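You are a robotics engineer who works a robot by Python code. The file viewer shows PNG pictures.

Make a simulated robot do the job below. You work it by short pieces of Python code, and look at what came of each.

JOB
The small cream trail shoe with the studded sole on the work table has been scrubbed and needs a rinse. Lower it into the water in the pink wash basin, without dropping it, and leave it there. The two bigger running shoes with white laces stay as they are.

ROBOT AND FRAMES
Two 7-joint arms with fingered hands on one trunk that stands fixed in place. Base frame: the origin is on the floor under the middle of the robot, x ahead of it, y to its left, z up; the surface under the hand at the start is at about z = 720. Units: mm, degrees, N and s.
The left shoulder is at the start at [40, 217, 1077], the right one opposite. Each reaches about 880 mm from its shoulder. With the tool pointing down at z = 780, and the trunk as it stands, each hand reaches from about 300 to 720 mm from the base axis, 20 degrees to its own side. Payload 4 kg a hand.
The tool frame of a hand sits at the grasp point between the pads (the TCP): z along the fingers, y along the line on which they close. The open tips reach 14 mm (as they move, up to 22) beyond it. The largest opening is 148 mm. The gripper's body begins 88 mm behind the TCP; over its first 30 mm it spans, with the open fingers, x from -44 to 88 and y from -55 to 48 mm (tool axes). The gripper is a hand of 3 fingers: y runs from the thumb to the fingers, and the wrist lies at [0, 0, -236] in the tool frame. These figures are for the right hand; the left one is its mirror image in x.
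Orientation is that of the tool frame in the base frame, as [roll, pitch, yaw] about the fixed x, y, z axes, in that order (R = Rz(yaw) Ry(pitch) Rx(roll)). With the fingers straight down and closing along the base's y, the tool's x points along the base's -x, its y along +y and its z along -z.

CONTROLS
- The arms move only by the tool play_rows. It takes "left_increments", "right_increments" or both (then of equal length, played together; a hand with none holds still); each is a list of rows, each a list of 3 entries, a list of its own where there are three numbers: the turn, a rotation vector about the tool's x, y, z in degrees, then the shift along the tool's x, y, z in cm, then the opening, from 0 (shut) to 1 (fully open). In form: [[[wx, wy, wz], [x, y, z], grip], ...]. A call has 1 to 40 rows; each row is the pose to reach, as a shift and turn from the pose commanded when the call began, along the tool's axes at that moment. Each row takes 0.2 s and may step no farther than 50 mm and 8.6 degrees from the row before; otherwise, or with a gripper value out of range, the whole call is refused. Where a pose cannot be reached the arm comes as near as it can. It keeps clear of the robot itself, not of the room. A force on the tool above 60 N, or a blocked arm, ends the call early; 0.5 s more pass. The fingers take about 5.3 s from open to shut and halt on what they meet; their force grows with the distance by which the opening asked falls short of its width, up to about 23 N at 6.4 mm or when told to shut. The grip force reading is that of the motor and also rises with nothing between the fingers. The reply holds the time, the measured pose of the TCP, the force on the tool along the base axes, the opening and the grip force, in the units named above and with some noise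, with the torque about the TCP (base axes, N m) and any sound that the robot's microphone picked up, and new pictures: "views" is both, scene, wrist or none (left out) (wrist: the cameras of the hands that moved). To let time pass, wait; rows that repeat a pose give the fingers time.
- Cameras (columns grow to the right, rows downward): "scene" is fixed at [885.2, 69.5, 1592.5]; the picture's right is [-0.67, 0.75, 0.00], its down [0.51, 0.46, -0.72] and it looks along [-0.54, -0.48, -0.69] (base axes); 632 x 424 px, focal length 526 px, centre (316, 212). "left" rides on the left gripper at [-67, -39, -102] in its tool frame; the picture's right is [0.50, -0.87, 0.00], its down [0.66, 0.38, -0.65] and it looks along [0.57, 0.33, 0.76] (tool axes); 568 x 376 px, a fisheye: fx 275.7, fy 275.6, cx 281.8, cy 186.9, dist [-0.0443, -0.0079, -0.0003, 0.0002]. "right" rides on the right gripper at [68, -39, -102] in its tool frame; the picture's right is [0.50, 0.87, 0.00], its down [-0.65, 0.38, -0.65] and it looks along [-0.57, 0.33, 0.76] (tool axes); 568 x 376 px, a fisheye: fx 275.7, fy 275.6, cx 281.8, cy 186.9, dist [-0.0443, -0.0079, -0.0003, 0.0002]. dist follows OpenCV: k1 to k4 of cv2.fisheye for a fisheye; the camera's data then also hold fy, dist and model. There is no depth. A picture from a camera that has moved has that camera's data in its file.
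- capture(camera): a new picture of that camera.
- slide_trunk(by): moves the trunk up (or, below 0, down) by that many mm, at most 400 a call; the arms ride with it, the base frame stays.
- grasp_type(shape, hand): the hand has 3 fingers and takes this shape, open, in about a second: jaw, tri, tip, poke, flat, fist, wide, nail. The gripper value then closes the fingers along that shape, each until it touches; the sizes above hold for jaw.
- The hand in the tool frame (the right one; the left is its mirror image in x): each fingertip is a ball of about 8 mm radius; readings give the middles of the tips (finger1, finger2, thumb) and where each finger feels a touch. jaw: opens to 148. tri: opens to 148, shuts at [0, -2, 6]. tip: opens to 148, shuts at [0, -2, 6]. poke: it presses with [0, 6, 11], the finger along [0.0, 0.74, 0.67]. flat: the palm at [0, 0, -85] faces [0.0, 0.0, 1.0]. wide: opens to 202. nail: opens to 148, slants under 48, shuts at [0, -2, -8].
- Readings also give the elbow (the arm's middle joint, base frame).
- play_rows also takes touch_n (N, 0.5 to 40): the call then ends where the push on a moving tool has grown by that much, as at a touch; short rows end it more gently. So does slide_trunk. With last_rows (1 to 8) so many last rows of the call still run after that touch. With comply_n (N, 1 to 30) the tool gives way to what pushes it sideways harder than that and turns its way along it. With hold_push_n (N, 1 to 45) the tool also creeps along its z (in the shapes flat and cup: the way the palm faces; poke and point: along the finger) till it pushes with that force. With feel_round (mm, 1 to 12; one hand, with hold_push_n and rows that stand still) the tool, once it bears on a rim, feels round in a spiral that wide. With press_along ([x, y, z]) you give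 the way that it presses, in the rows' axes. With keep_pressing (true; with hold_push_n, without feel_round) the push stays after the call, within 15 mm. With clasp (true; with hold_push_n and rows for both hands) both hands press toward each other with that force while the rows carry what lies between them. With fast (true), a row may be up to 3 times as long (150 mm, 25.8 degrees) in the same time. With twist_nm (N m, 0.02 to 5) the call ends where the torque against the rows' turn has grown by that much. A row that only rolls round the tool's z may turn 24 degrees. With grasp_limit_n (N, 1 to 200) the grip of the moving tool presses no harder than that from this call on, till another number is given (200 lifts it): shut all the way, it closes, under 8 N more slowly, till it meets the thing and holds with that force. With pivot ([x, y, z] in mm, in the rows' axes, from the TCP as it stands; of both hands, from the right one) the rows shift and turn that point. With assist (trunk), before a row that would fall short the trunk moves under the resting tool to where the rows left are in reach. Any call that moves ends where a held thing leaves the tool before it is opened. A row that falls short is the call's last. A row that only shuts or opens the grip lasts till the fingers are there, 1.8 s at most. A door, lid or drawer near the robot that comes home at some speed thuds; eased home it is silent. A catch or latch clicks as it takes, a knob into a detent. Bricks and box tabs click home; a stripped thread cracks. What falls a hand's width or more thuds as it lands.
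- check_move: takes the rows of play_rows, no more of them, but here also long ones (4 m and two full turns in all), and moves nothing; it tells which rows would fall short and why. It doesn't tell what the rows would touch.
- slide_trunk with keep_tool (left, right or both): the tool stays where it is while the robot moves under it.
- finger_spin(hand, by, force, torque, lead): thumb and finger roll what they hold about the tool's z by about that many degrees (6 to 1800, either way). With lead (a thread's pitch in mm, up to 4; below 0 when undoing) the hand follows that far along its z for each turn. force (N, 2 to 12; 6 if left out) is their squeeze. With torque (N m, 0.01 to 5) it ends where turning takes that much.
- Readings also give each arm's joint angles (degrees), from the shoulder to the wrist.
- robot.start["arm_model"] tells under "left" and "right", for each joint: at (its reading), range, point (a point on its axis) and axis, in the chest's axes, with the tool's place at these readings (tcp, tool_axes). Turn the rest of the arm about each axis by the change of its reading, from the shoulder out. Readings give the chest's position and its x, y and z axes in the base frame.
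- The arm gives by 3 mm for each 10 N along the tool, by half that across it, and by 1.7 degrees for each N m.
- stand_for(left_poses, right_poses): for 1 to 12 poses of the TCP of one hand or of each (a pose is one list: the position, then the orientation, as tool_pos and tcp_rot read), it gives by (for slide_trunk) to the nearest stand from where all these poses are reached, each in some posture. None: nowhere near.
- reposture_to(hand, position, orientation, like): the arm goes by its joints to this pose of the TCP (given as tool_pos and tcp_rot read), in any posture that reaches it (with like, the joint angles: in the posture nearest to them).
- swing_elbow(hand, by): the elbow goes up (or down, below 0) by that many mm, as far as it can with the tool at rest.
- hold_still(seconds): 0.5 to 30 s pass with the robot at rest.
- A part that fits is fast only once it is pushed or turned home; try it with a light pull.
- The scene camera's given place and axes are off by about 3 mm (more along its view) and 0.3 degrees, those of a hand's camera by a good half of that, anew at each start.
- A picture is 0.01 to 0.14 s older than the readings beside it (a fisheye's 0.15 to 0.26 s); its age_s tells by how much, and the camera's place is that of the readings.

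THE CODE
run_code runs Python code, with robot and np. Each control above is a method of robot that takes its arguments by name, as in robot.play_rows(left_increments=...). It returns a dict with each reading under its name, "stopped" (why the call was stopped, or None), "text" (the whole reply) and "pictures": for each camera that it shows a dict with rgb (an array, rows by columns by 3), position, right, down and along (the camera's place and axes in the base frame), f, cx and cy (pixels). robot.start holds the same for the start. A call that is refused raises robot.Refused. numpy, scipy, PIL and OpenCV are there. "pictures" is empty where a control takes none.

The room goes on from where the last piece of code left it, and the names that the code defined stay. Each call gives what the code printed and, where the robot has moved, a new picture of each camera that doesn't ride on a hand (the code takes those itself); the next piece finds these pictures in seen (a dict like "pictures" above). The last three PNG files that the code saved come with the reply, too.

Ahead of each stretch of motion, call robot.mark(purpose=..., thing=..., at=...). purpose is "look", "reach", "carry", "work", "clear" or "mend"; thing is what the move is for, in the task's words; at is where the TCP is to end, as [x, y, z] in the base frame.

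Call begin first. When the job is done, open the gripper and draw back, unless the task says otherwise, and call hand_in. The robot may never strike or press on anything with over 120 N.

Request:
begin()

```text
The code runs in /workdir/runs/start0.
t: 0.0
left_tool_pos: [451.5, -28.4, 1105.4]
left_tcp_rot: [179.8, -0.1, -179.9]
left_wrist_force: [-0.3, -0.4, 0.0]
left_moment: [0.0, -0.02, 0.03]
left_width: 147.7
left_grasp_force: 0.1
left_shape: jaw
left_fingertips: [[-71.2, 40.7, 5.2], [71.3, 41.4, 5.7], [-0.9, -82.8, 6.9]]
left_joint angles: [126.2, 6.0, -94.6, 76.6, -96.1, 120.6, -59.7]
left_elbow: [338.4, 225.2, 1294.4]
right_tool_pos: [164.1, -587.5, 1078.9]
right_tcp_rot: [180.0, -0.1, -179.9]
right_wrist_force: [0.2, -0.1, 0.0]
right_moment: [0.01, -0.04, -0.03]
right_width: 148.0
right_grasp_force: 0.1
right_shape: jaw
right_fingertips: [[70.9, 41.3, 5.5], [-71.0, 40.8, 6.2], [-0.3, -81.8, 6.0]]
right_joint angles: [119.6, 20.4, 60.8, 101.8, 15.4, 124.5, -85.8]
right_elbow: [324.0, -368.7, 1254.9]
trunk travel left (down, up): [-246.0, 259.0]
chest position: [4.6, -1.5, 1076.2]
chest axes: [[1.0, -0.0004, -0.0039], [0.0004, 1.0, 0.0018], [0.0039, -0.0018, 1.0]]
at 0 s; pictures: scene
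```

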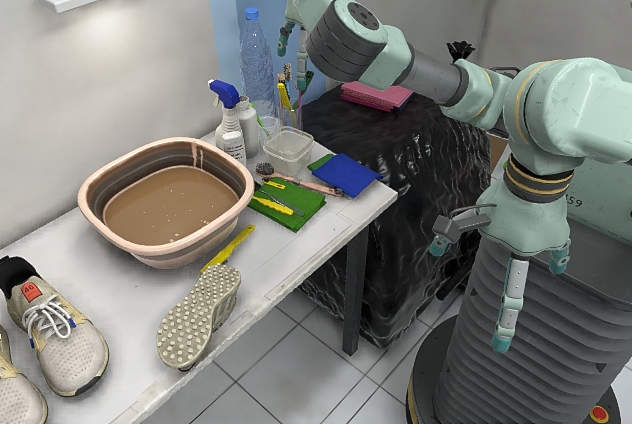

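```python
from PIL import Image
import cv2
print(robot.start.keys())
print(robot.start['arm_model'])
P={}
for c in ['scene','left','right']:
    r=robot.capture(camera=c)
    p=r['pictures'][c]; P[c]=p
    print(c,{k:v for k,v in p.items() if k!='rgb'})
    im=Image.fromarray(p['rgb']); im.resize((im.width*2,im.height*2),Image.LANCZOS).save(c+'.png')
```

```text
dict_keys(['stopped', 'text', 't', 'left_tool_pos', 'left_tcp_rot', 'left_wrist_force', 'left_moment', 'left_width', 'left_grasp_force', 'left_shape', 'left_fingertips', 'left_joint angles', 'left_elbow', 'right_tool_pos', 'right_tcp_rot', 'right_wrist_force', 'right_moment', 'right_width', 'right_grasp_force', 'right_shape', 'right_fingertips', 'right_joint angles', 'right_elbow', 'trunk travel left (down, up)', 'chest position', 'chest axes', 'pictures', 'arm_model'])
{'left': {'at': [126.2, 5.99, -94.61, 76.59, -96.12, 120.56, -59.74], 'range': [[-66.0, 170.0], [-23.0, 147.0], [-147.0, 147.0], [2.0, 144.0], [-164.0, 164.0], [-164.0, 164.0], [-172.0, 172.0]], 'point': [[35.8, 148.4, 0.7], [35.8, 218.5, 0.6], [123.5, 230.1, 65.2], [332.0, 227.2, 216.1], [382.4, 153.7, 245.5], [441.6, -23.9, 271.1], [441.9, -24.0, 216.1]], 'axis': [[0.0, -1.0, 0.0018], [-0.5937, 0.0015, 0.8047], [-0.8003, -0.1054, -0.5903], [0.5851, 0.0785, -0.8072], [-0.3135, 0.9398, -0.1358], [0.4332, 0.7491, 0.5012], [-0.0069, 0.0027, 1.0]], 'slides': [False, False, False, False, False, False, False], 'tcp': [443.2, -24.5, 35.4], 'tool_axes': [[-1.0, 0.0004, -0.0069], [0.0005, 1.0, -0.0027], [0.0069, -0.0027, -1.0]]}, 'right': {'at': [119.6, 20.38, 60.77, 101.85, 15.42, 124.54, -85.79], 'range': [[-66.0, 170.0], [-23.0, 147.0], [-147.0, 147.0], [2.0, 144.0], [-164.0, 164.0], [-164.0, 164.0], [-172.0, 172.0]], 'point': [[35.8, -144.4, 1.2], [35.8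, -214.6, 1.4], [124.9, -252.6, 52.5], [317.6, -366.0, 180.1], [279.4, -446.1, 210.9], [154.3, -583.7, 243.4], [154.6, -583.9, 188.4]], 'axis': [[0.0, -1.0, 0.0018], [0.4974, -0.0016, -0.8675], [0.8132, -0.3474, 0.4669], [0.2865, -0.4594, -0.8408], [-0.6628, -0.7287, 0.1723], [0.067, -0.8649, -0.4974], [0.0069, -0.0026, -1.0]], 'slides': [False, False, False, False, False, False, False], 'tcp': [155.9, -584.4, 7.7], 'tool_axes': [[-1.0, 0.0, -0.0069], [0.0, 1.0, -0.0026], [0.0069, -0.0026, -1.0]]}}
scene {'position': array([ 885.2,   69.5, 1592.5]), 'right': array([-0.667 ,  0.7451,  0.    ]), 'down': array([ 0.5141,  0.4602, -0.7238]), 'along': array([-0.5393, -0.4828, -0.69  ]), 'f': 526.3, 'cx': 316.0, 'cy': 212.0, 'age_s': 0.072}
left {'position': array([ 520.2,  -67.7, 1209.1]), 'right': array([-5.004e-01, -8.658e-01,  1.000e-04]), 'down': array([-0.6549,  0.3786,  0.6539]), 'along': array([-0.5662,  0.3272, -0.7566]), 'f': 275.7, 'cx': 281.8, 'cy': 186.9, 'fy': 275.6, 'dist': array([-0.0443, -0.0079, -0.0003,  0.0002]), 'model': 'fisheye', 'age_s': 0.214}
right {'position': array([  96.8, -625.9, 1180.6]), 'right': array([-0.5008,  0.8655,  0.0022]), 'down': array([0.6547, 0.3773, 0.655 ]), 'along': array([ 0.5662,  0.3295, -0.7556]), 'f': 275.7, 'cx': 281.8, 'cy': 186.9, 'fy': 275.6, 'dist': array([-0.0443, -0.0079, -0.0003,  0.0002]), 'model': 'fisheye', 'age_s': 0.217}
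at 0 s; pictures: scene.png, left.png, right.png
```

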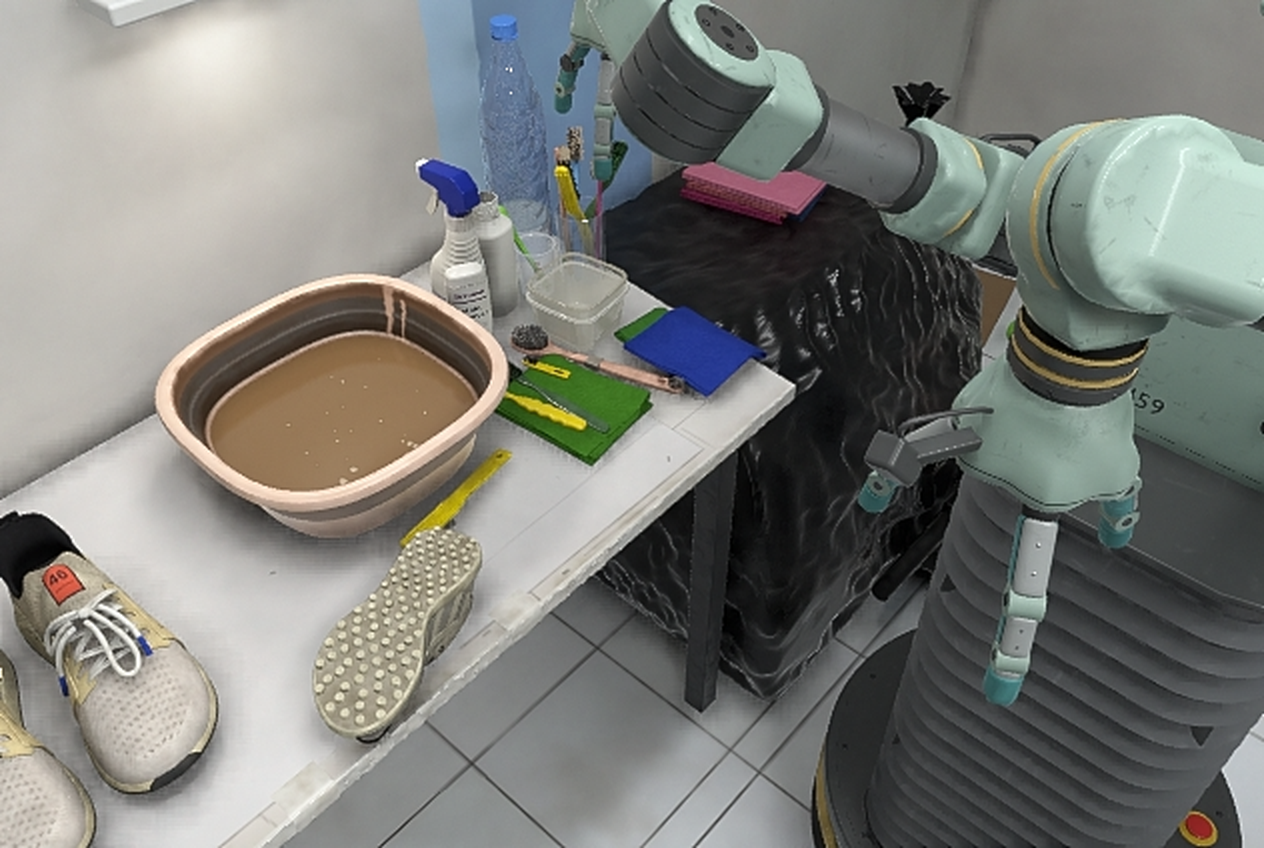

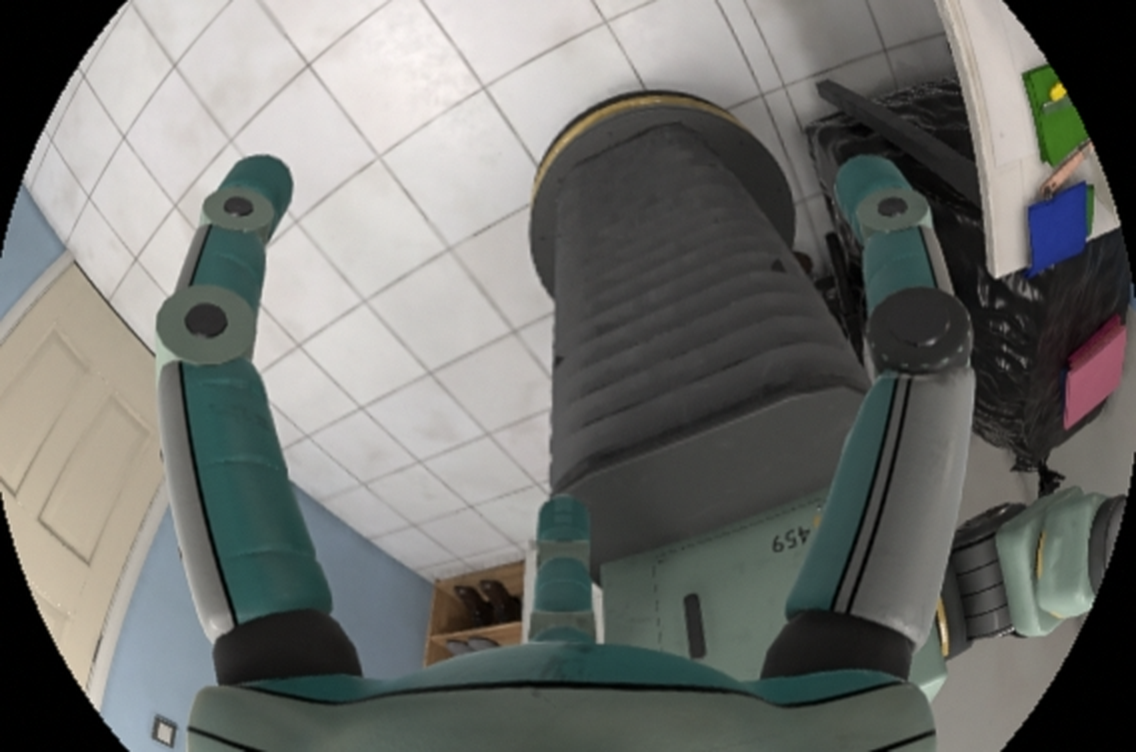

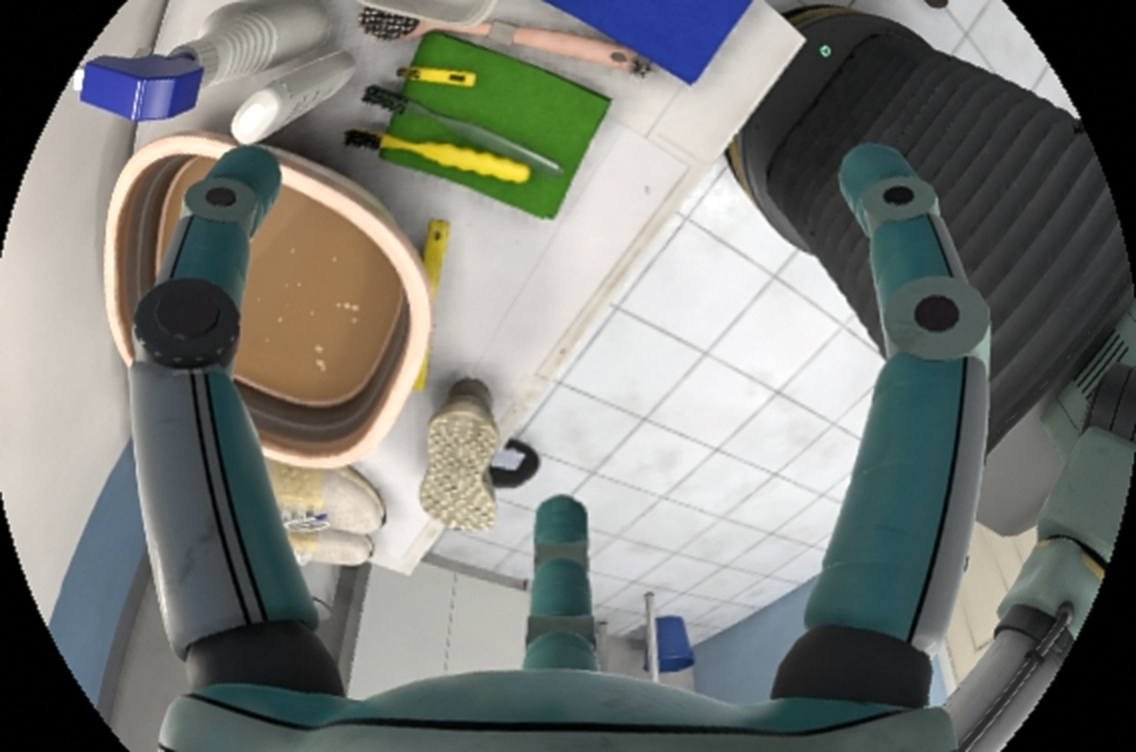

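```python
def ray(p,u,v):
    if p.get('model')=='fisheye':
        K=np.array([[p['f'],0,p['cx']],[0,p['fy'],p['cy']],[0,0,1]])
        xd=(u-p['cx'])/p['f']; yd=(v-p['cy'])/p['fy']; td=np.hypot(xd,yd); th=td; k=p['dist']
        for i in range(30):
            th=td/(1+k[0]*th**2+k[1]*th**4+k[2]*th**6+k[3]*th**8)
        d=np.sin(th)*(xd*p['right']+yd*p['down'])/max(td,1e-9)+np.cos(th)*p['along']
    else:
        d=(u-p['cx'])/p['f']*p['right']+(v-p['cy'])/p['f']*p['down']+p['along']
    return np.array(p['position'],float),d/np.linalg.norm(d)
def proj(p,X):
    d=np.array(X,float)-p['position']; x,y,z=d@p['right'],d@p['down'],d@p['along']
    if p.get('model')=='fisheye':
        r=np.hypot(x,y); th=np.arctan2(r,z);k=p['dist']; td=th*(1+k[0]*th**2+k[1]*th**4+k[2]*th**6+k[3]*th**8)
        return np.array([p['cx']+p['f']*td*x/r,p['cy']+p['fy']*td*y/r])
    return np.array([p['cx']+p['f']*x/z,p['cy']+p['f']*y/z])
def onz(p,u,v,z):
    o,d=ray(p,u,v); return o+d*(z-o[2])/d[2]
def tri(*obs):
    A=np.zeros((3,3));b=np.zeros(3);R=[]
    for p,u,v in obs:
        o,d=ray(p,u,v); M=np.eye(3)-np.outer(d,d); A+=M;b+=M@o;R.append((o,M))
    X=np.linalg.solve(A,b); return X.round(1),[round(float(np.linalg.norm(M@(X-o))),1) for o,M in R]
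def crop(p,x0,y0,x1,y1,s,name,grid=10):
    from PIL import ImageDraw
    im=Image.fromarray(p['rgb']).crop((x0,y0,x1,y1)).resize(((x1-x0)*s,(y1-y0)*s),Image.BICUBIC)
    d=ImageDraw.Draw(im)
    for x in range((x0//grid+1)*grid,x1,grid):
        X=(x-x0+.5)*s; d.line([(X,0),(X,8)],fill='red'); d.text((X-8,9),str(x),fill='red')
    for y in range((y0//grid+1)*grid,y1,grid):
        Y=(y-y0+.5)*s; d.line([(0,Y),(8,Y)],fill='red'); d.text((10,Y-5),str(y),fill='red')
    im.save(name); return im
S=P['scene'];R0=P['right']
crop(S,140,240,270,385,7,'a.png'); crop(R0,190,170,290,280,9,'b.png')
print('table corner',tri((S,398,193),(R0,402,20)))
print('green corner',tri((S,296,232),(R0,277,109)))
print('green corner2',tri((S,325.5,197),(R0,305,50)))
print('blue corner',tri((S,353,198),(R0,346,42)))
print('yellow hole',tri((S,251.5,228),(R0,220,118)))
```

```text
table corner (array([  13. , -435.5,  717.8]), [0.3, 0.3])
green corner (array([ 284.2, -528.2,  721.7]), [1.6, 1.6])
green corner2 (array([ 160.6, -546.4,  736.7]), [1.3, 1.3])
blue corner (array([ 112.6, -497.6,  731. ]), [2.5, 2.5])
yellow hole (array([ 347.7, -612. ,  726.4]), [0.2, 0.2])
at 0 s; pictures: a.png, b.png
```

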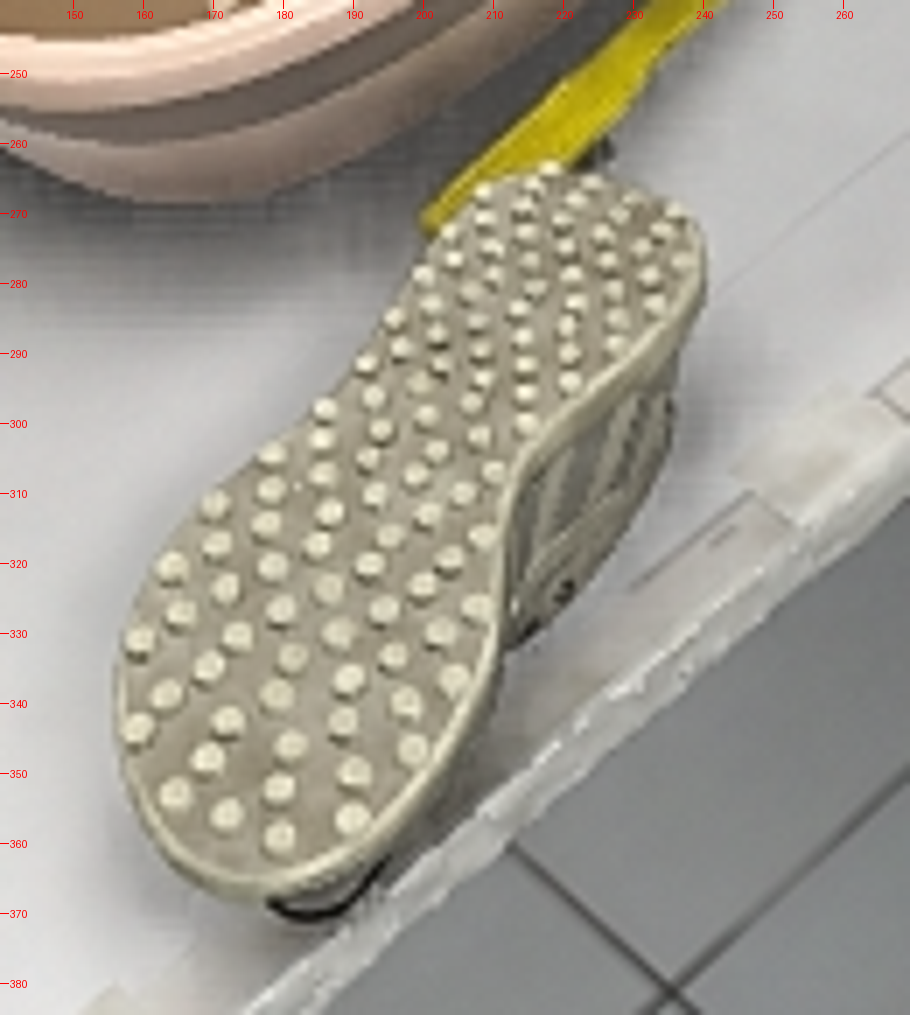

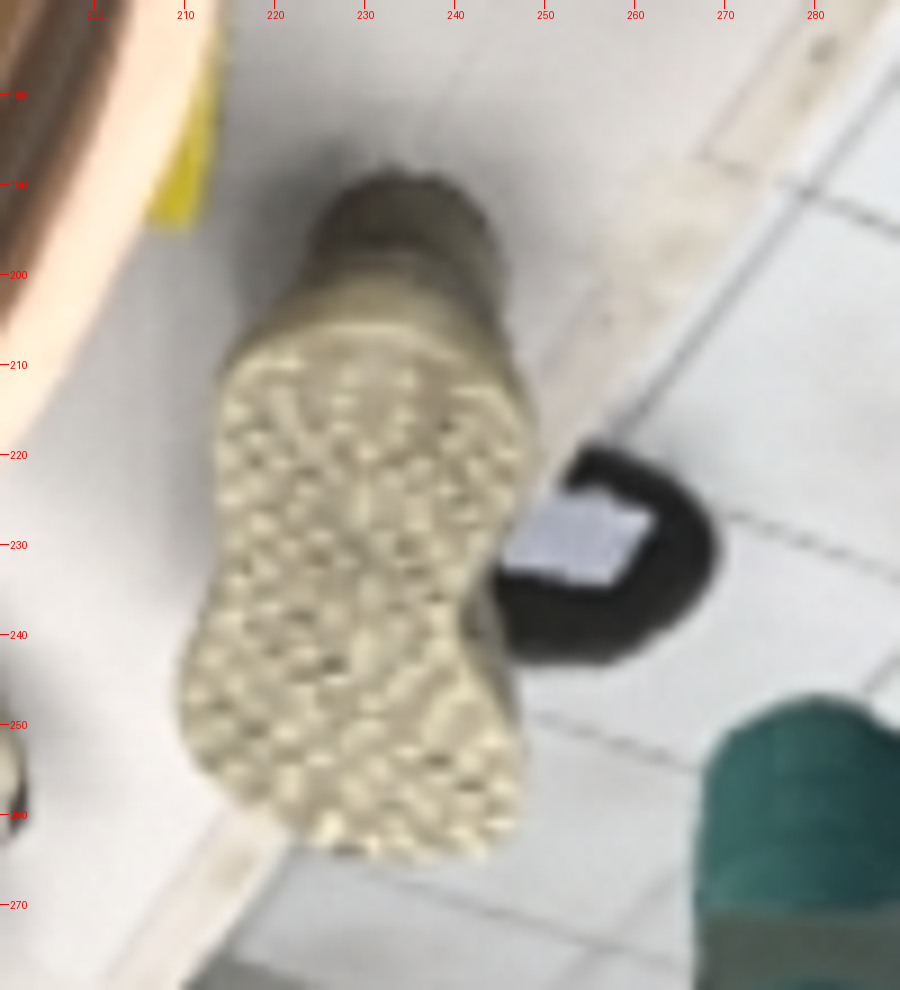

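```python
print('heel',tri((S,229,267),(R0,231,206)))
print('toe',tri((S,174,365),(R0,237,265)))
print('waist near',tri((S,213,307),(R0,240,236)))
print('waist far',tri((S,190,294),(R0,214,229)))
print('ball far',tri((S,160,324),(R0,210,249)))
for u,v in [(398,193),(262,304),(200,353),(130,410)]:
    print('edge',onz(S,u,v,720))
print('black on floor',onz(R0,256,230,0),onz(R0,256,230,720), proj(S,onz(R0,256,230,0)),proj(S,onz(R0,256,230,720)))
print('loop',onz(S,184,370,722), onz(S,214,332,722),onz(S,235,300,722), onz(R0,234,189,722))
crop(S,65,120,270,285,5,'a.png'); crop(R0,40,50,230,250,5,'b.png')
```

```text
heel (array([ 489.6, -518.1,  785.7]), [0.3, 0.3])
toe (array([ 695.3, -420.6,  784.4]), [3.5, 3.5])
waist near (array([ 573.1, -464. ,  785.4]), [3.1, 3.1])
waist far (array([ 582.9, -523.6,  783.2]), [1.1, 1.1])
ball far (array([ 662.4, -507.4,  785.4]), [2.1, 2.1])
edge [  15.44516958 -434.28819862  720.        ]
edge [ 478.08481531 -442.12810754  720.        ]
edge [ 633.92922084 -447.47196878  720.        ]
edge [ 785.31565236 -450.02218361  720.        ]
black on floor [1395.60339021  -69.64539668    0.        ] [ 603.51594234 -408.88249171  720.        ] [  53.59189359 1010.25337591] [225.92704387 354.43606414]
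loop [ 676.35289481 -440.46698359  722.        ] [ 587.08941608 -462.22462788  722.        ] [ 508.79667972 -489.19980834  722.        ] [ 499.30015349 -515.59638094  722.        ]
at 0 s; pictures: a.png, b.png
```

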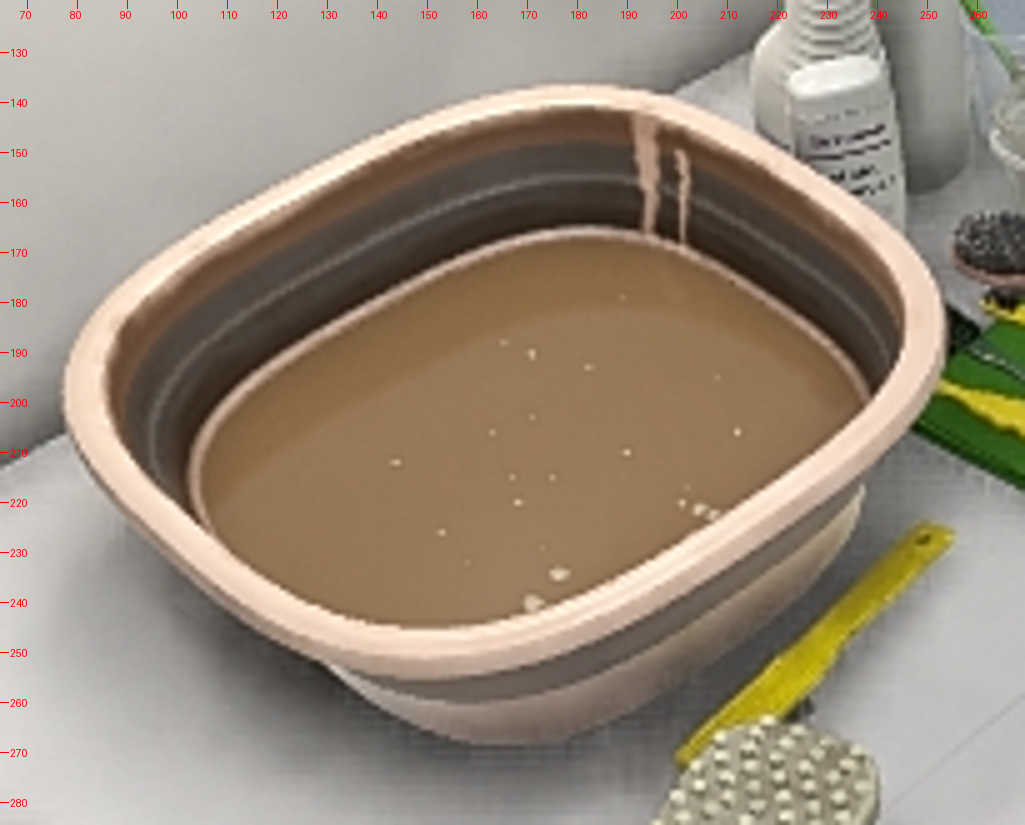

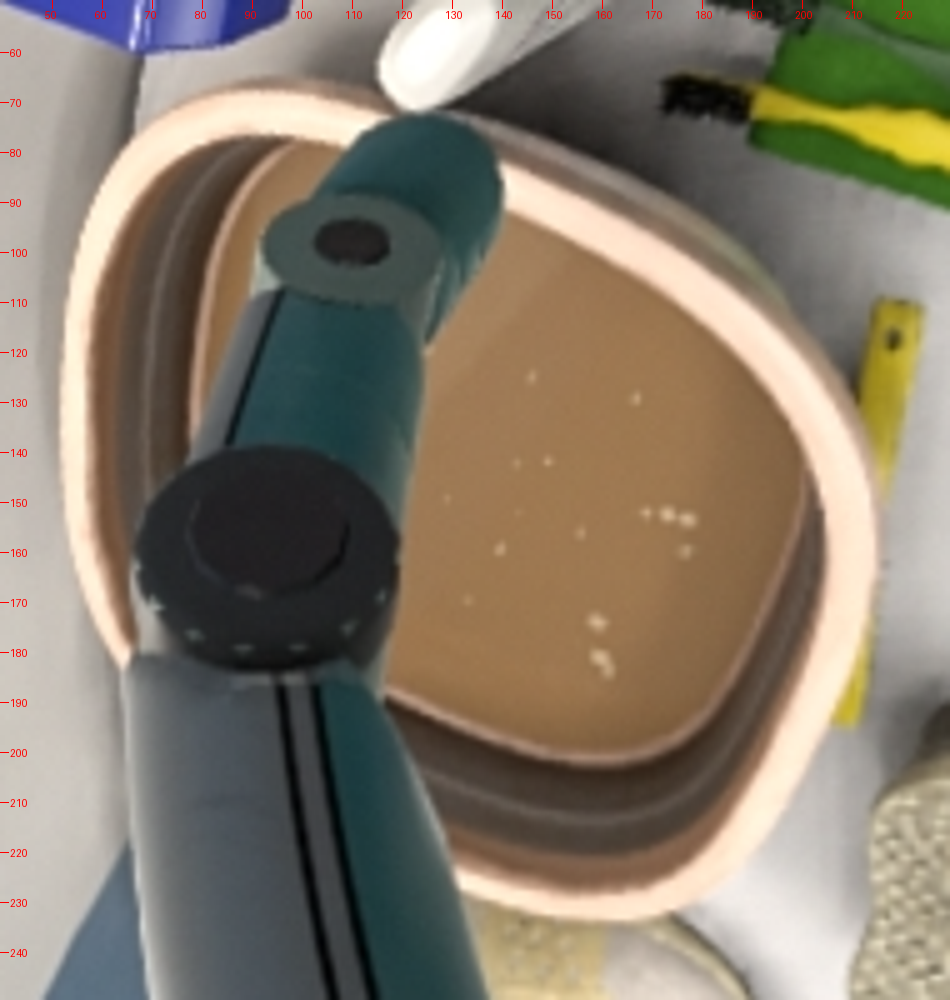

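```python
print('bubbles',tri((S,176,234),(R0,159,174)),tri((S,212,206),(R0,166.5,129)),tri((S,190,210),(R0,149,142)),tri((S,171,240),(R0,159.5,181)))
def top(p,z,x0=200,x1=800,y0=-1000,y1=-350,s=1.5):
    xs=np.arange(x0,x1,1/s); ys=np.arange(y1,y0,-1/s)
    X,Y=np.meshgrid(xs,ys); D=np.stack([X,Y,np.full_like(X,z)],-1)-p['position']
    x,y,zz=D@p['right'],D@p['down'],D@p['along']
    if p.get('model')=='fisheye':
        r=np.hypot(x,y); th=np.arctan2(r,zz);k=p['dist']; td=th*(1+k[0]*th**2+k[1]*th**4+k[2]*th**6+k[3]*th**8)
        u=p['cx']+p['f']*td*x/r; v=p['cy']+p['fy']*td*y/r
    else:
        u=p['cx']+p['f']*x/zz; v=p['cy']+p['f']*y/zz
    im=cv2.remap(p['rgb'],u.astype('f4'),v.astype('f4'),cv2.INTER_CUBIC).copy()
    for gx in range(int(np.ceil(x0/50)*50),x1,50):
        c=int((gx-x0)*s); cv2.line(im,(c,0),(c,im.shape[0]),(0,120,255),1); cv2.putText(im,str(gx),(c+2,12),0,.4,(255,0,0),1)
    for gy in range(int(np.ceil(y0/50)*50),y1,50):
        c=int((y1-gy)*s); cv2.line(im,(0,c),(im.shape[1],c),(0,120,255),1); cv2.putText(im,str(gy),(2,c-2),0,.4,(255,0,0),1)
    return im
rimS=[(86,195),(90,183),(105,171),(130,157),(150,147),(170,141),(190,142),(205,147),(225,160),(240,173),(245,185),(241,197),(228,209),(205,225),(185,237),(165,244),(145,245),(128,241),(110,230),(95,216),(88,206)]
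rimR=[(58,140),(59,115),(65,95),(75,82),(88,77),(105,78),(145,93),(170,106),(190,123),(201,141),(204,160),(201,180),(193,201),(182,219),(170,227),(155,228),(135,223)]
def polyd(q,Pp):
    A=Pp;B=np.roll(Pp,-1,0);t=np.clip(((q-A)*(B-A)).sum(1)/((B-A)**2).sum(1),0,1);return np.linalg.norm(A+t[:,None]*(B-A)-q,axis=1).min()
for z in range(790,880,10):
    A=np.array([onz(S,*q,z)[:2] for q in rimS]);B=np.array([onz(R0,*q,z)[:2] for q in rimR])
    print(z,np.mean([polyd(b,A) for b in B]).round(1),A.min(0).round(),A.max(0).round())
Image.fromarray(np.hstack([top(S,785,430,750,-620,-350,2.5),top(R0,785,430,750,-620,-350,2.5)])).save('a.png')
Image.fromarray(np.hstack([top(S,840,s=1.2),top(R0,840,s=1.2)])).save('b.png')
```

```text
bubbles (array([ 497.7, -682.3,  772.9]), [1.0, 1.0]) (array([ 387.6, -695. ,  771.8]), [0.2, 0.2]) (array([ 430.2, -720.5,  773.1]), [0.3, 0.3]) (array([ 515.8, -676.6,  772.6]), [0.6, 0.6])
790 49.8 [ 268. -968.] [ 593. -643.]
800 39.3 [ 275. -955.] [ 596. -634.]
810 28.7 [ 283. -942.] [ 600. -625.]
820 17.6 [ 291. -929.] [ 603. -616.]
830 6.7 [ 299. -916.] [ 607. -608.]
840 5.8 [ 306. -903.] [ 611. -599.]
850 16.7 [ 314. -890.] [ 614. -590.]
860 28.4 [ 322. -877.] [ 618. -581.]
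870 40.0 [ 329. -865.] [ 622. -572.]
at 0 s; pictures: a.png, b.png
```

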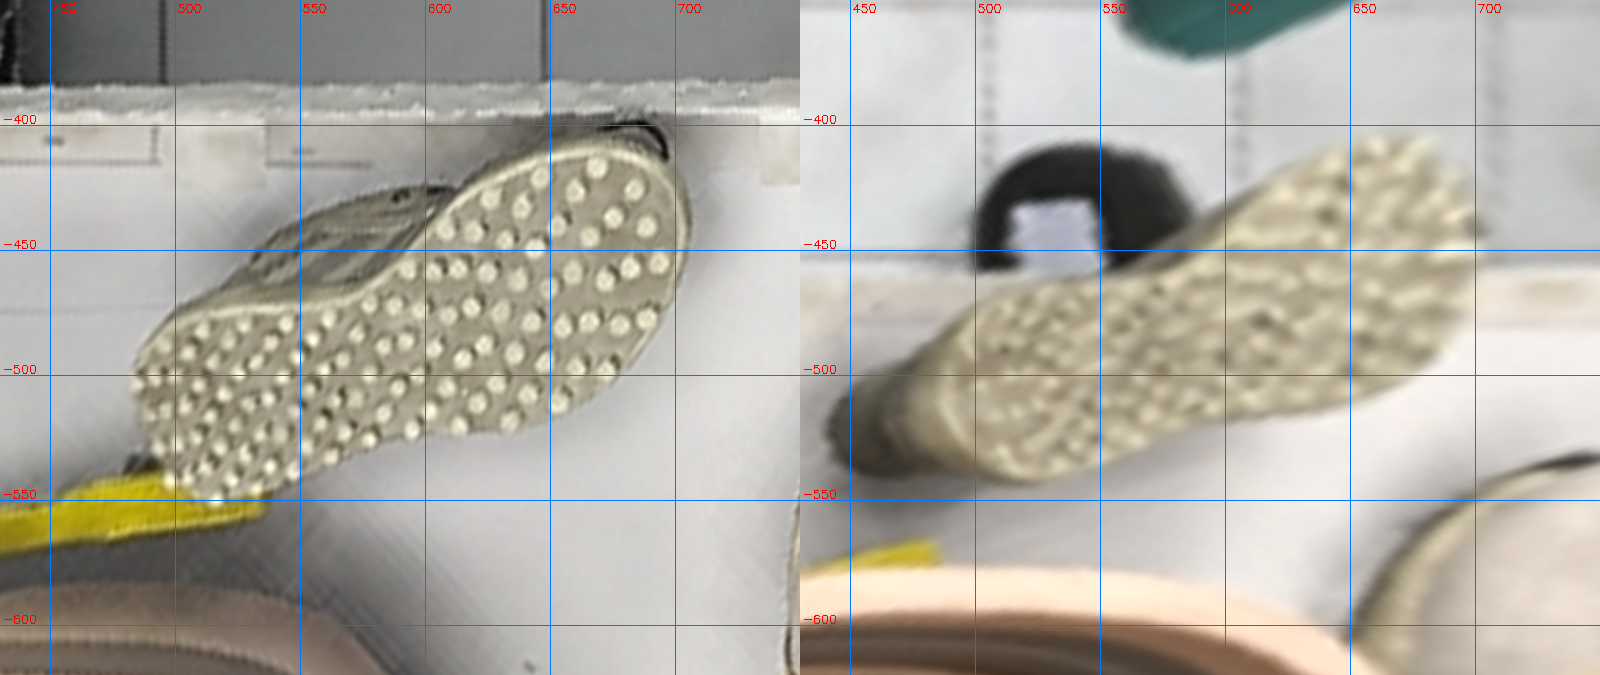

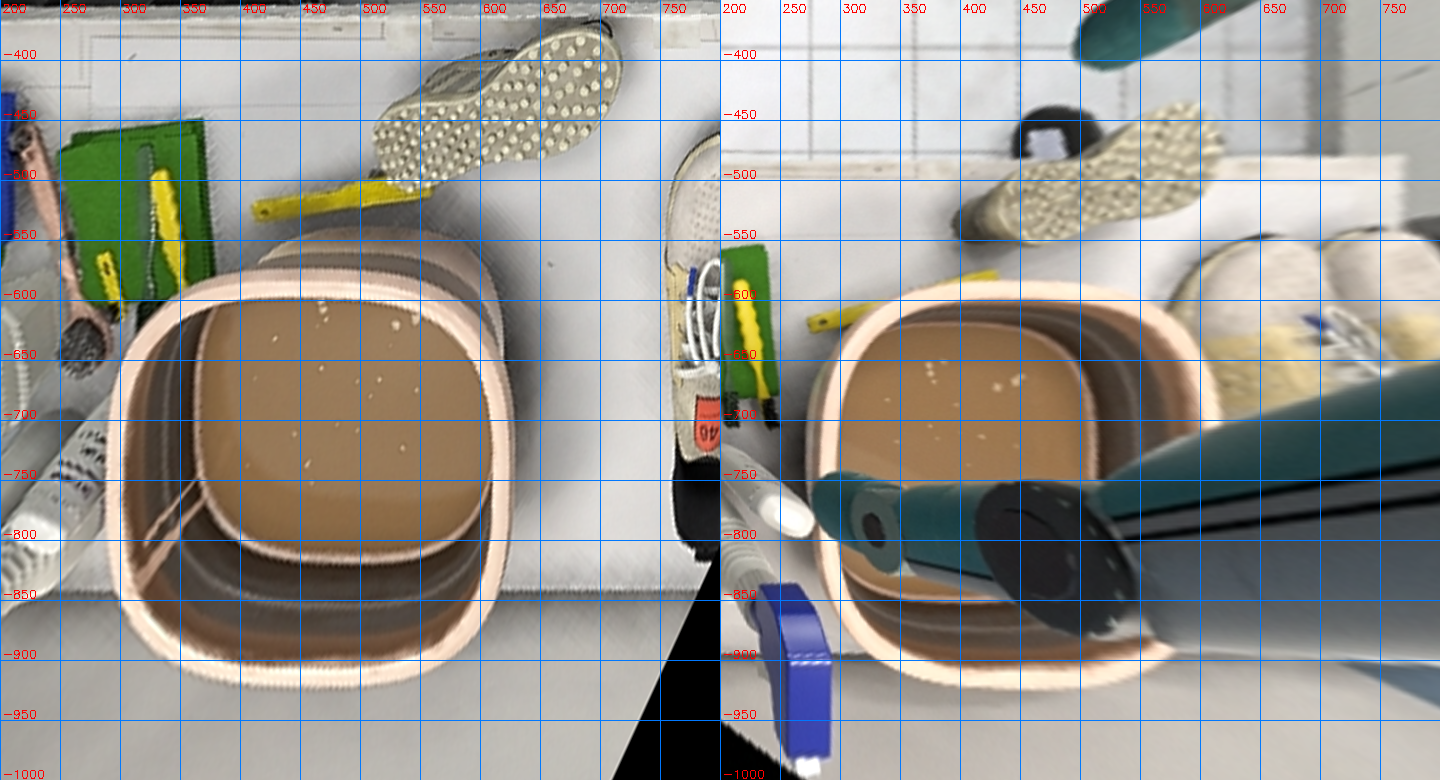

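```python
Image.fromarray(np.hstack([top(S,772,250,650,-960,-560,2),top(R0,772,250,650,-960,-560,2)])).save('a.png')
Image.fromarray(np.hstack([top(S,725,250,650,-960,-560,2),top(R0,725,250,650,-960,-560,2)])).save('b.png')
print('spray top',tri((S,212,82),(R0,41,37)), 'white bottle',tri((S,231,134),(R0,123,63)))
print('wall', onz(S,0,250,720),onz(S,75,208,720),onz(S,212,132,720))
```

```text
spray top (array([ 212.3, -867.4,  949.3]), [0.6, 0.6]) white bottle (array([ 251.3, -770.4,  865.2]), [1.5, 1.5])
wall [ 765.65287493 -984.82562356  720.        ] [ 582.11405074 -985.26316468  720.        ] [ 154.61680145 -983.53815288  720.        ]
at 0 s; pictures: a.png, b.png
```

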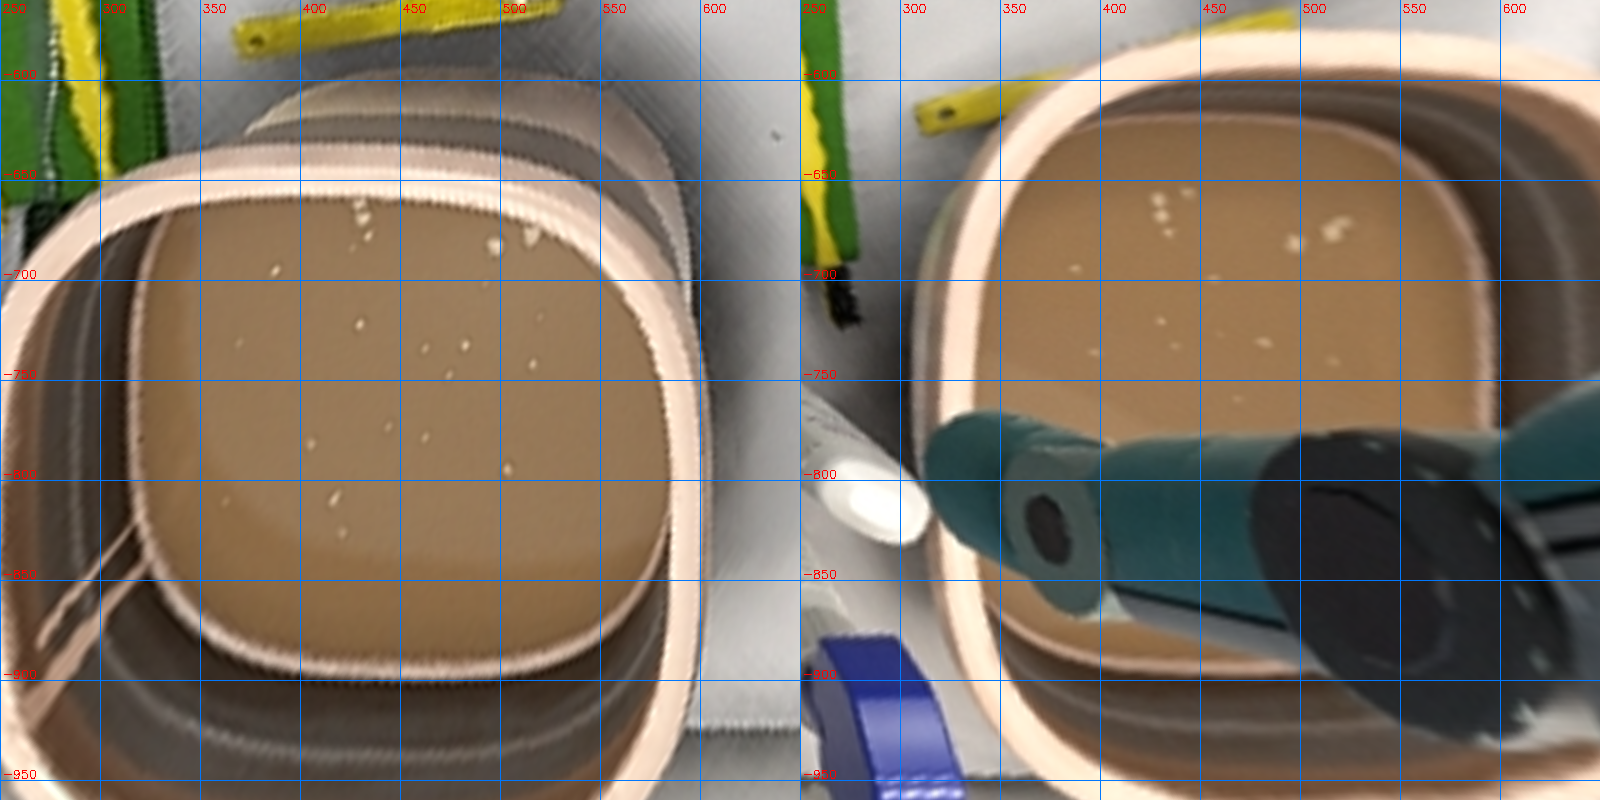

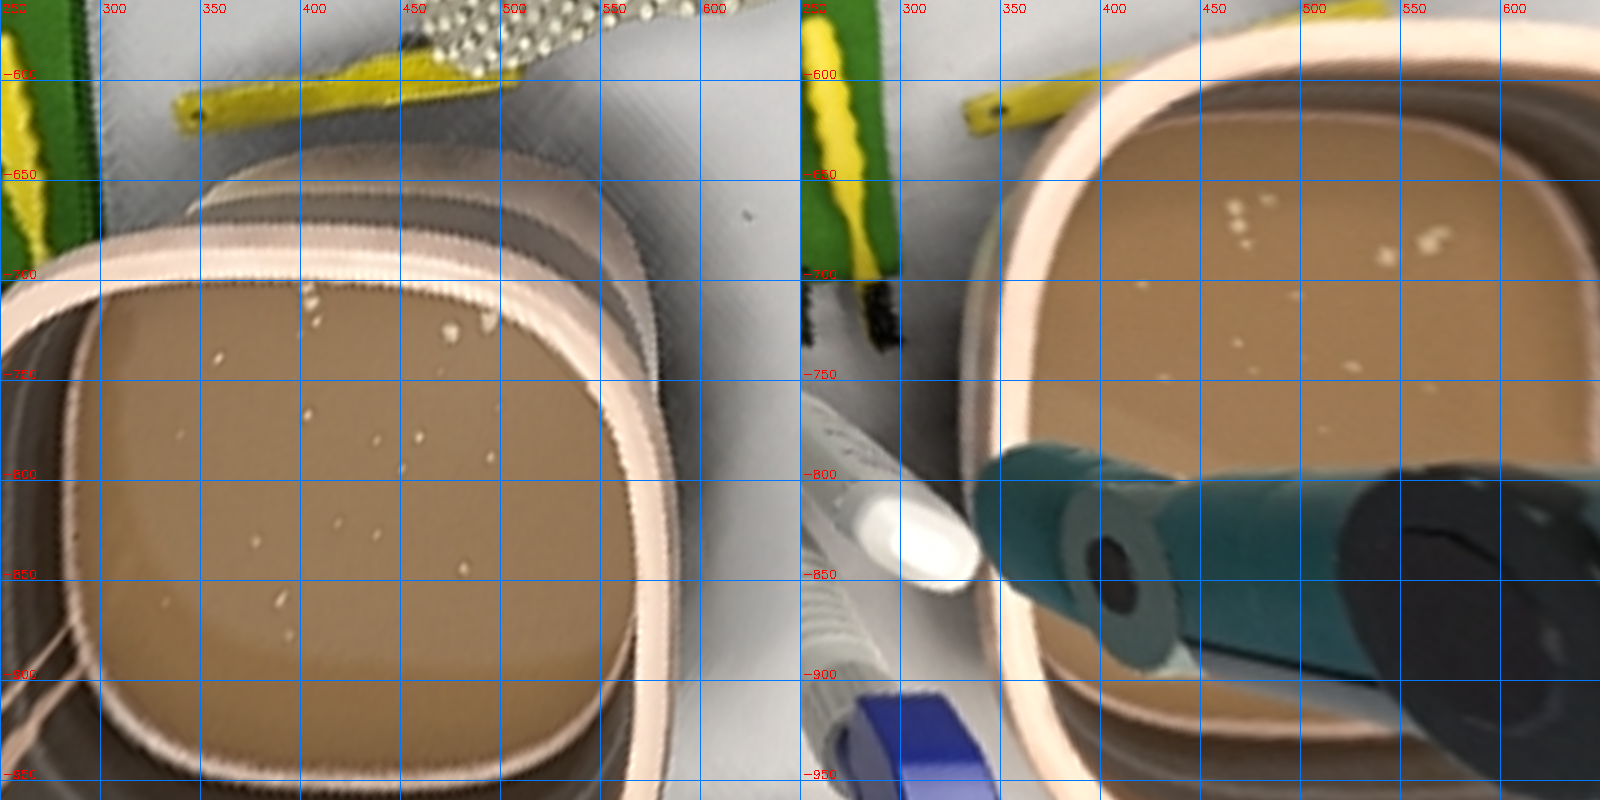

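```python
from scipy.spatial.transform import Rotation as Ro, Slerp
def RR(psi,tau,rho=0): return Ro.from_euler('z',psi,degrees=True)*Ro.from_euler('y',-tau,degrees=True)*Ro.from_euler('x',rho,degrees=True)*Ro.from_matrix(np.diag([-1.,1,-1]))
def pose(r): return np.array(r['right_tool_pos'],float),Ro.from_euler('xyz',r['right_tcp_rot'],degrees=True)
def rows(p0,R0_,L):
    return [[(R0_.inv()*R).as_rotvec(degrees=True).tolist(),(R0_.inv().apply(np.array(p,float)-p0)/10).tolist(),float(g)] for p,R,g in L]
p0,Rs=pose(robot.start)
for tau in [0,6,10,14]:
  for nm,p,psi in [('grasp',[578,-480,768],22),('above',[452,-738,920],-45),('place',[452,-738,770],-45)]:
    R=RR(psi,tau)
    c=robot.check_move(right_increments=rows(p0,Rs,[([565,-485,900],RR(22,tau),1),(p,R,1)]))
    print(tau,nm,c['text'][:330])
```

```text
0 grasp every row is in reach
right fingertips at the last pose, as now bent (base frame): [[497.0, -469.0, 765.0], [628.0, -416.0, 765.0], [608.0, -556.0, 765.0]]
0 above right hand would fall short: row 2 (row 2: the arm is stretched; short by 52.0 mm and 12.0 degrees; no clear posture reaches the last pose from here; it does with the tool turned by [0.0, -30.0, 0.0] degrees about the base axes; with assist the robot looks for a place from which the rows are in reach)
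right fingertips at the las
0 place right hand would fall short: row 2 (row 2: the arm is stretched; short by 48.0 mm and 10.0 degrees; no clear posture reaches the last pose from here; it does with the tool turned by [-21.0, -21.0, 0.0] degrees about the base axes; with assist the robot looks for a place from which the rows are in reach)
right fingertips at the l
6 grasp every row is in reach
right fingertips at the last pose, as now bent (base frame): [[498.0, -468.0, 757.0], [629.0, -416.0, 772.0], [609.0, -556.0, 765.0]]
6 above every row is in reach
right fingertips at the last pose, as now bent (base frame): [[431.0, -660.0, 909.0], [530.0, -760.0, 924.0], [393.0, -796.0, 916.0]]
6 place every row is in reach
right fingertips at the last pose, as now bent (base frame): [[431.0, -660.0, 759.0], [531.0, -760.0, 774.0], [394.0, -796.0, 766.0]]
10 grasp every row is in reach
right fingertips at the last pose, as now bent (base frame): [[499.0, -468.0, 752.0], [628.0, -416.0, 777.0], [609.0, -556.0, 765.0]]
10 above every row is in reach
right fingertips at the last pose, as now bent (base frame): [[432.0, -660.0, 904.0], [530.0, -759.0, 929.0], [394.0, -797.0, 916.0]]
10 place every row is in reach
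right fingertips at the last pose, as now bent (base frame): [[432.0, -660.0, 754.0], [531.0, -759.0, 779.0], [394.0, -797.0, 766.0]]
14 grasp every row is in reach
right fingertips at the last pose, as now bent (base frame): [[500.0, -467.0, 748.0], [628.0, -416.0, 782.0], [610.0, -556.0, 765.0]]
14 above every row is in reach
right fingertips at the last pose, as now bent (base frame): [[433.0, -661.0, 899.0], [530.0, -759.0, 934.0], [394.0, -797.0, 917.0]]
14 place every row is in reach
right fingertips at the last pose, as now bent (base frame): [[433.0, -661.0, 749.0], [530.0, -759.0, 784.0], [394.0, -797.0, 767.0]]
at 0 s; pictures: scene
```

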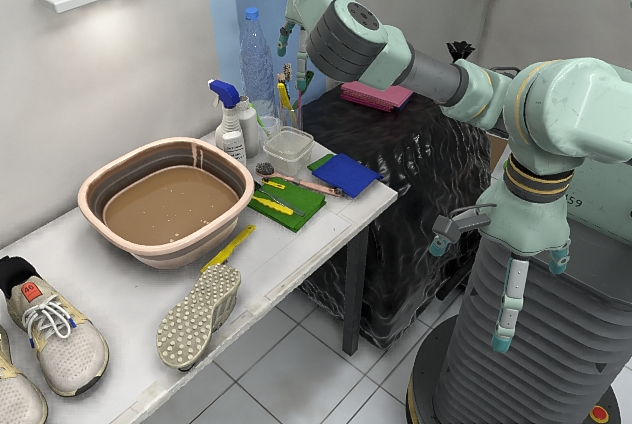

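```python
out=np.array([(485,-497),(500,-476),(520,-469),(550,-467),(575,-462),(590,-450),(610,-431),(635,-414),(665,-406),(685,-411),(701,-430),(703,-450),(694,-478),(675,-501),(650,-512),(620,-517),(595,-520),(570,-528),(545,-539),(520,-545),(500,-540),(488,-525)],float)
def sd(q,o=None):
    o=out if o is None else o
    return -cv2.pointPolygonTest(o.astype('f4').reshape(-1,1,2),(float(q[0]),float(q[1])),True)
def evalg(c,psi,o=None,ro=82):
    rs=[];cl=[]
    for a in (150,30,-90):
        d=np.array([np.cos(np.radians(a+psi)),np.sin(np.radians(a+psi))])
        cl.append(sd(c+ro*d,o)-9); r=ro
        while r>8 and sd(c+r*d,o)>9: r-=1
        rs.append(r)
    return rs,np.round(cl,1)
for psi in [-50,-40,-30,15,22,30,38,45]:
    for x in [550,560,570,580,590]:
        best=min(((np.ptp(evalg(np.array([x,y]),psi)[0]),y) for y in range(-520,-455)))
        print(psi,x,best[1],*evalg(np.array([x,best[1]]),psi))
```

```text
-50 550 -511 [53, 51, 60] [28.6 13.9 18. ]
-50 560 -510 [53, 51, 65] [28.9 14.6 13.7]
-50 570 -508 [53, 52, 70] [28.9 14.2  9.3]
-50 580 -512 [59, 41, 60] [20.8 19.9 10.9]
-50 590 -509 [62, 44, 62] [16.6 20.8  8.9]
-40 550 -517 [61, 59, 48] [19.9  6.8 30.3]
-40 560 -516 [60, 59, 46] [20.2  7.5 26.9]
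-40 570 -514 [59, 60, 46] [21.5  7.1 22.9]
-40 580 -512 [59, 61, 44] [22.   8.4 21.7]
-40 590 -504 [54, 72, 51] [26.5  5.1 16.2]
-30 550 -507 [54, 82, 53] [ 25.8 -16.9  25.7]
-30 560 -505 [53, 82, 53] [ 26.  -17.2  22. ]
-30 570 -504 [52, 82, 51] [ 26.3 -15.5  22.3]
-30 580 -501 [50, 82, 50] [ 28.7 -14.2  21.7]
-30 590 -498 [49, 82, 48] [ 30.4 -13.   21.1]
15 550 -477 [46, 46, 64] [26.5  2.  17.3]
15 560 -480 [57, 82, 57] [16.8 -6.1 24.1]
15 570 -477 [58, 82, 57] [13.2 -9.2 24.3]
15 580 -475 [58, 82, 56] [ 11.7 -12.7  25.5]
15 590 -474 [57, 82, 55] [  9.4 -14.3  25.9]
22 550 -487 [63, 56, 54] [16.6  3.8 27.4]
22 560 -478 [66, 58, 59] [13.7  5.3 22.1]
22 570 -472 [61, 66, 62] [10.1  4.6 19.4]
22 580 -469 [62, 77, 63] [ 8.8  1.6 17.7]
22 590 -469 [66, 82, 62] [ 5.5 -1.1 18.9]
30 550 -494 [73, 50, 48] [ 8.3  9.9 32.7]
30 560 -487 [78, 53, 52] [ 2.5  8.5 29. ]
30 570 -479 [82, 57, 57] [-1.   9.5 22.7]
30 580 -474 [82, 63, 61] [-6.2  8.  18.9]
30 590 -469 [82, 67, 65] [-5.   7.5 15.5]
38 550 -498 [73, 47, 46] [ 8.4 17.7 33.3]
38 560 -493 [82, 48, 48] [-2.  14.5 30.2]
38 570 -487 [82, 53, 52] [-12.6  12.8  25.4]
38 580 -481 [82, 59, 57] [-17.6  12.1  21. ]
38 590 -476 [82, 62, 61] [-22.7  10.6  17.7]
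45 550 -500 [74, 46, 46] [ 7.7 25.1 30.3]
45 560 -498 [82, 46, 45] [-2.5 19.7 29.5]
45 570 -493 [82, 50, 49] [-12.9  16.4  25.8]
45 580 -487 [82, 55, 55] [-23.5  15.1  21.6]
45 590 -482 [82, 61, 59] [-33.6  13.6  18.3]
at 0 s; pictures: none, as the robot has not moved
```

```python
def RT(psi,tau,tdir):
    ax=np.array([np.sin(np.radians(tdir)),-np.cos(np.radians(tdir)),0])
    return Ro.from_rotvec(ax*np.radians(tau))*RR(psi,0)
def path(ctrl,Ra,Rb,n,ga,gb,r0=0,r1=1):
    from math import comb
    ctrl=np.array(ctrl,float);m=len(ctrl)-1;t=np.linspace(0,1,400)
    C=sum(comb(m,i)*((1-t)**(m-i)*t**i)[:,None]*ctrl[i] for i in range(m+1))
    s=np.r_[0,np.cumsum(np.linalg.norm(np.diff(C,axis=0),axis=1))];s/=s[-1]
    sl=Slerp([0,1],Ro.concatenate([Ra,Rb]));L=[]
    for k in range(1,n+1):
        u=k/n;e=0.25*u+0.75*(3*u*u-2*u**3)
        L.append((np.array([np.interp(e,s,C[:,j]) for j in range(3)]),sl(float(np.clip((e-r0)/(r1-r0),0,1))),ga+(gb-ga)*e))
    return L
def show(r):
    print('stopped',r['stopped'])
    print('\n'.join(l for l in r['text'].split('\n') if not l.startswith('left_')))
Rg=RT(34,6,5); print(Rg.apply([0,0,1]))
Rp=Ro.from_euler('z',-67,degrees=True)*Rg
print(robot.check_move(right_increments=rows(p0,Rs,[([528,-501,880],Rg,1),([540,-500,770],Rg,1),([530,-510,920],Rg,1),([423,-725,920],Rp,1),([423,-725,770],Rp,1)]))['text'])
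L=path([p0,[480,-510,1050],[528,-501,880]],Rs,Rg,15,1,1)
rw=rows(p0,Rs,L); c=robot.check_move(right_increments=rw); print(c['text'])
if 'every row is in reach' in c['text']:
    robot.mark(purpose='reach',thing='small cream trail shoe',at=[540,-500,770])
    r=robot.play_rows(right_increments=rw,views='none'); show(r)
    pc,Rc=L[-1][0],L[-1][1]
    R1=robot.capture(camera='right')['pictures']['right']
    crop(R1,0,0,568,376,2,'a.png',grid=50)
```

```text
[ 0.1041307   0.00911026 -0.9945219 ]
every row is in reach
right fingertips at the last pose, as now bent (base frame): [[386.0, -653.0, 758.0], [504.0, -730.0, 771.0], [378.0, -794.0, 771.0]]
every row is in reach
right fingertips at the last pose, as now bent (base frame): [[447.0, -507.0, 868.0], [564.0, -428.0, 881.0], [574.0, -569.0, 881.0]]
stopped None
t: 4.5
right_tool_pos: [527.3, -501.9, 882.1]
right_tcp_rot: [-177.2, 5.2, -145.9]
right_wrist_force: [0.1, -0.2, 0.0]
right_moment: [-0.01, 0.01, 0.01]
right_width: 148.0
right_grasp_force: 0.1
right_shape: jaw
right_fingertips: [[70.9, 41.3, 5.5], [-71.0, 40.8, 6.2], [-0.3, -81.8, 6.0]]
right_joint angles: [81.6, 1.6, 68.4, 77.7, 57.1, 138.5, -70.1]
right_elbow: [404.1, -253.2, 1035.2]
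right joints allow a turn about the tool's z of: [250.0, -160.0]
trunk travel left (down, up): [-246.0, 259.0]
chest position: [5.1, -1.5, 1077.8]
chest axes: [[1.0, 0.0, -0.0049], [0.0, 1.0, 0.0012], [0.0049, -0.0012, 1.0]]
at 4 s; pictures: scene, a.png
```

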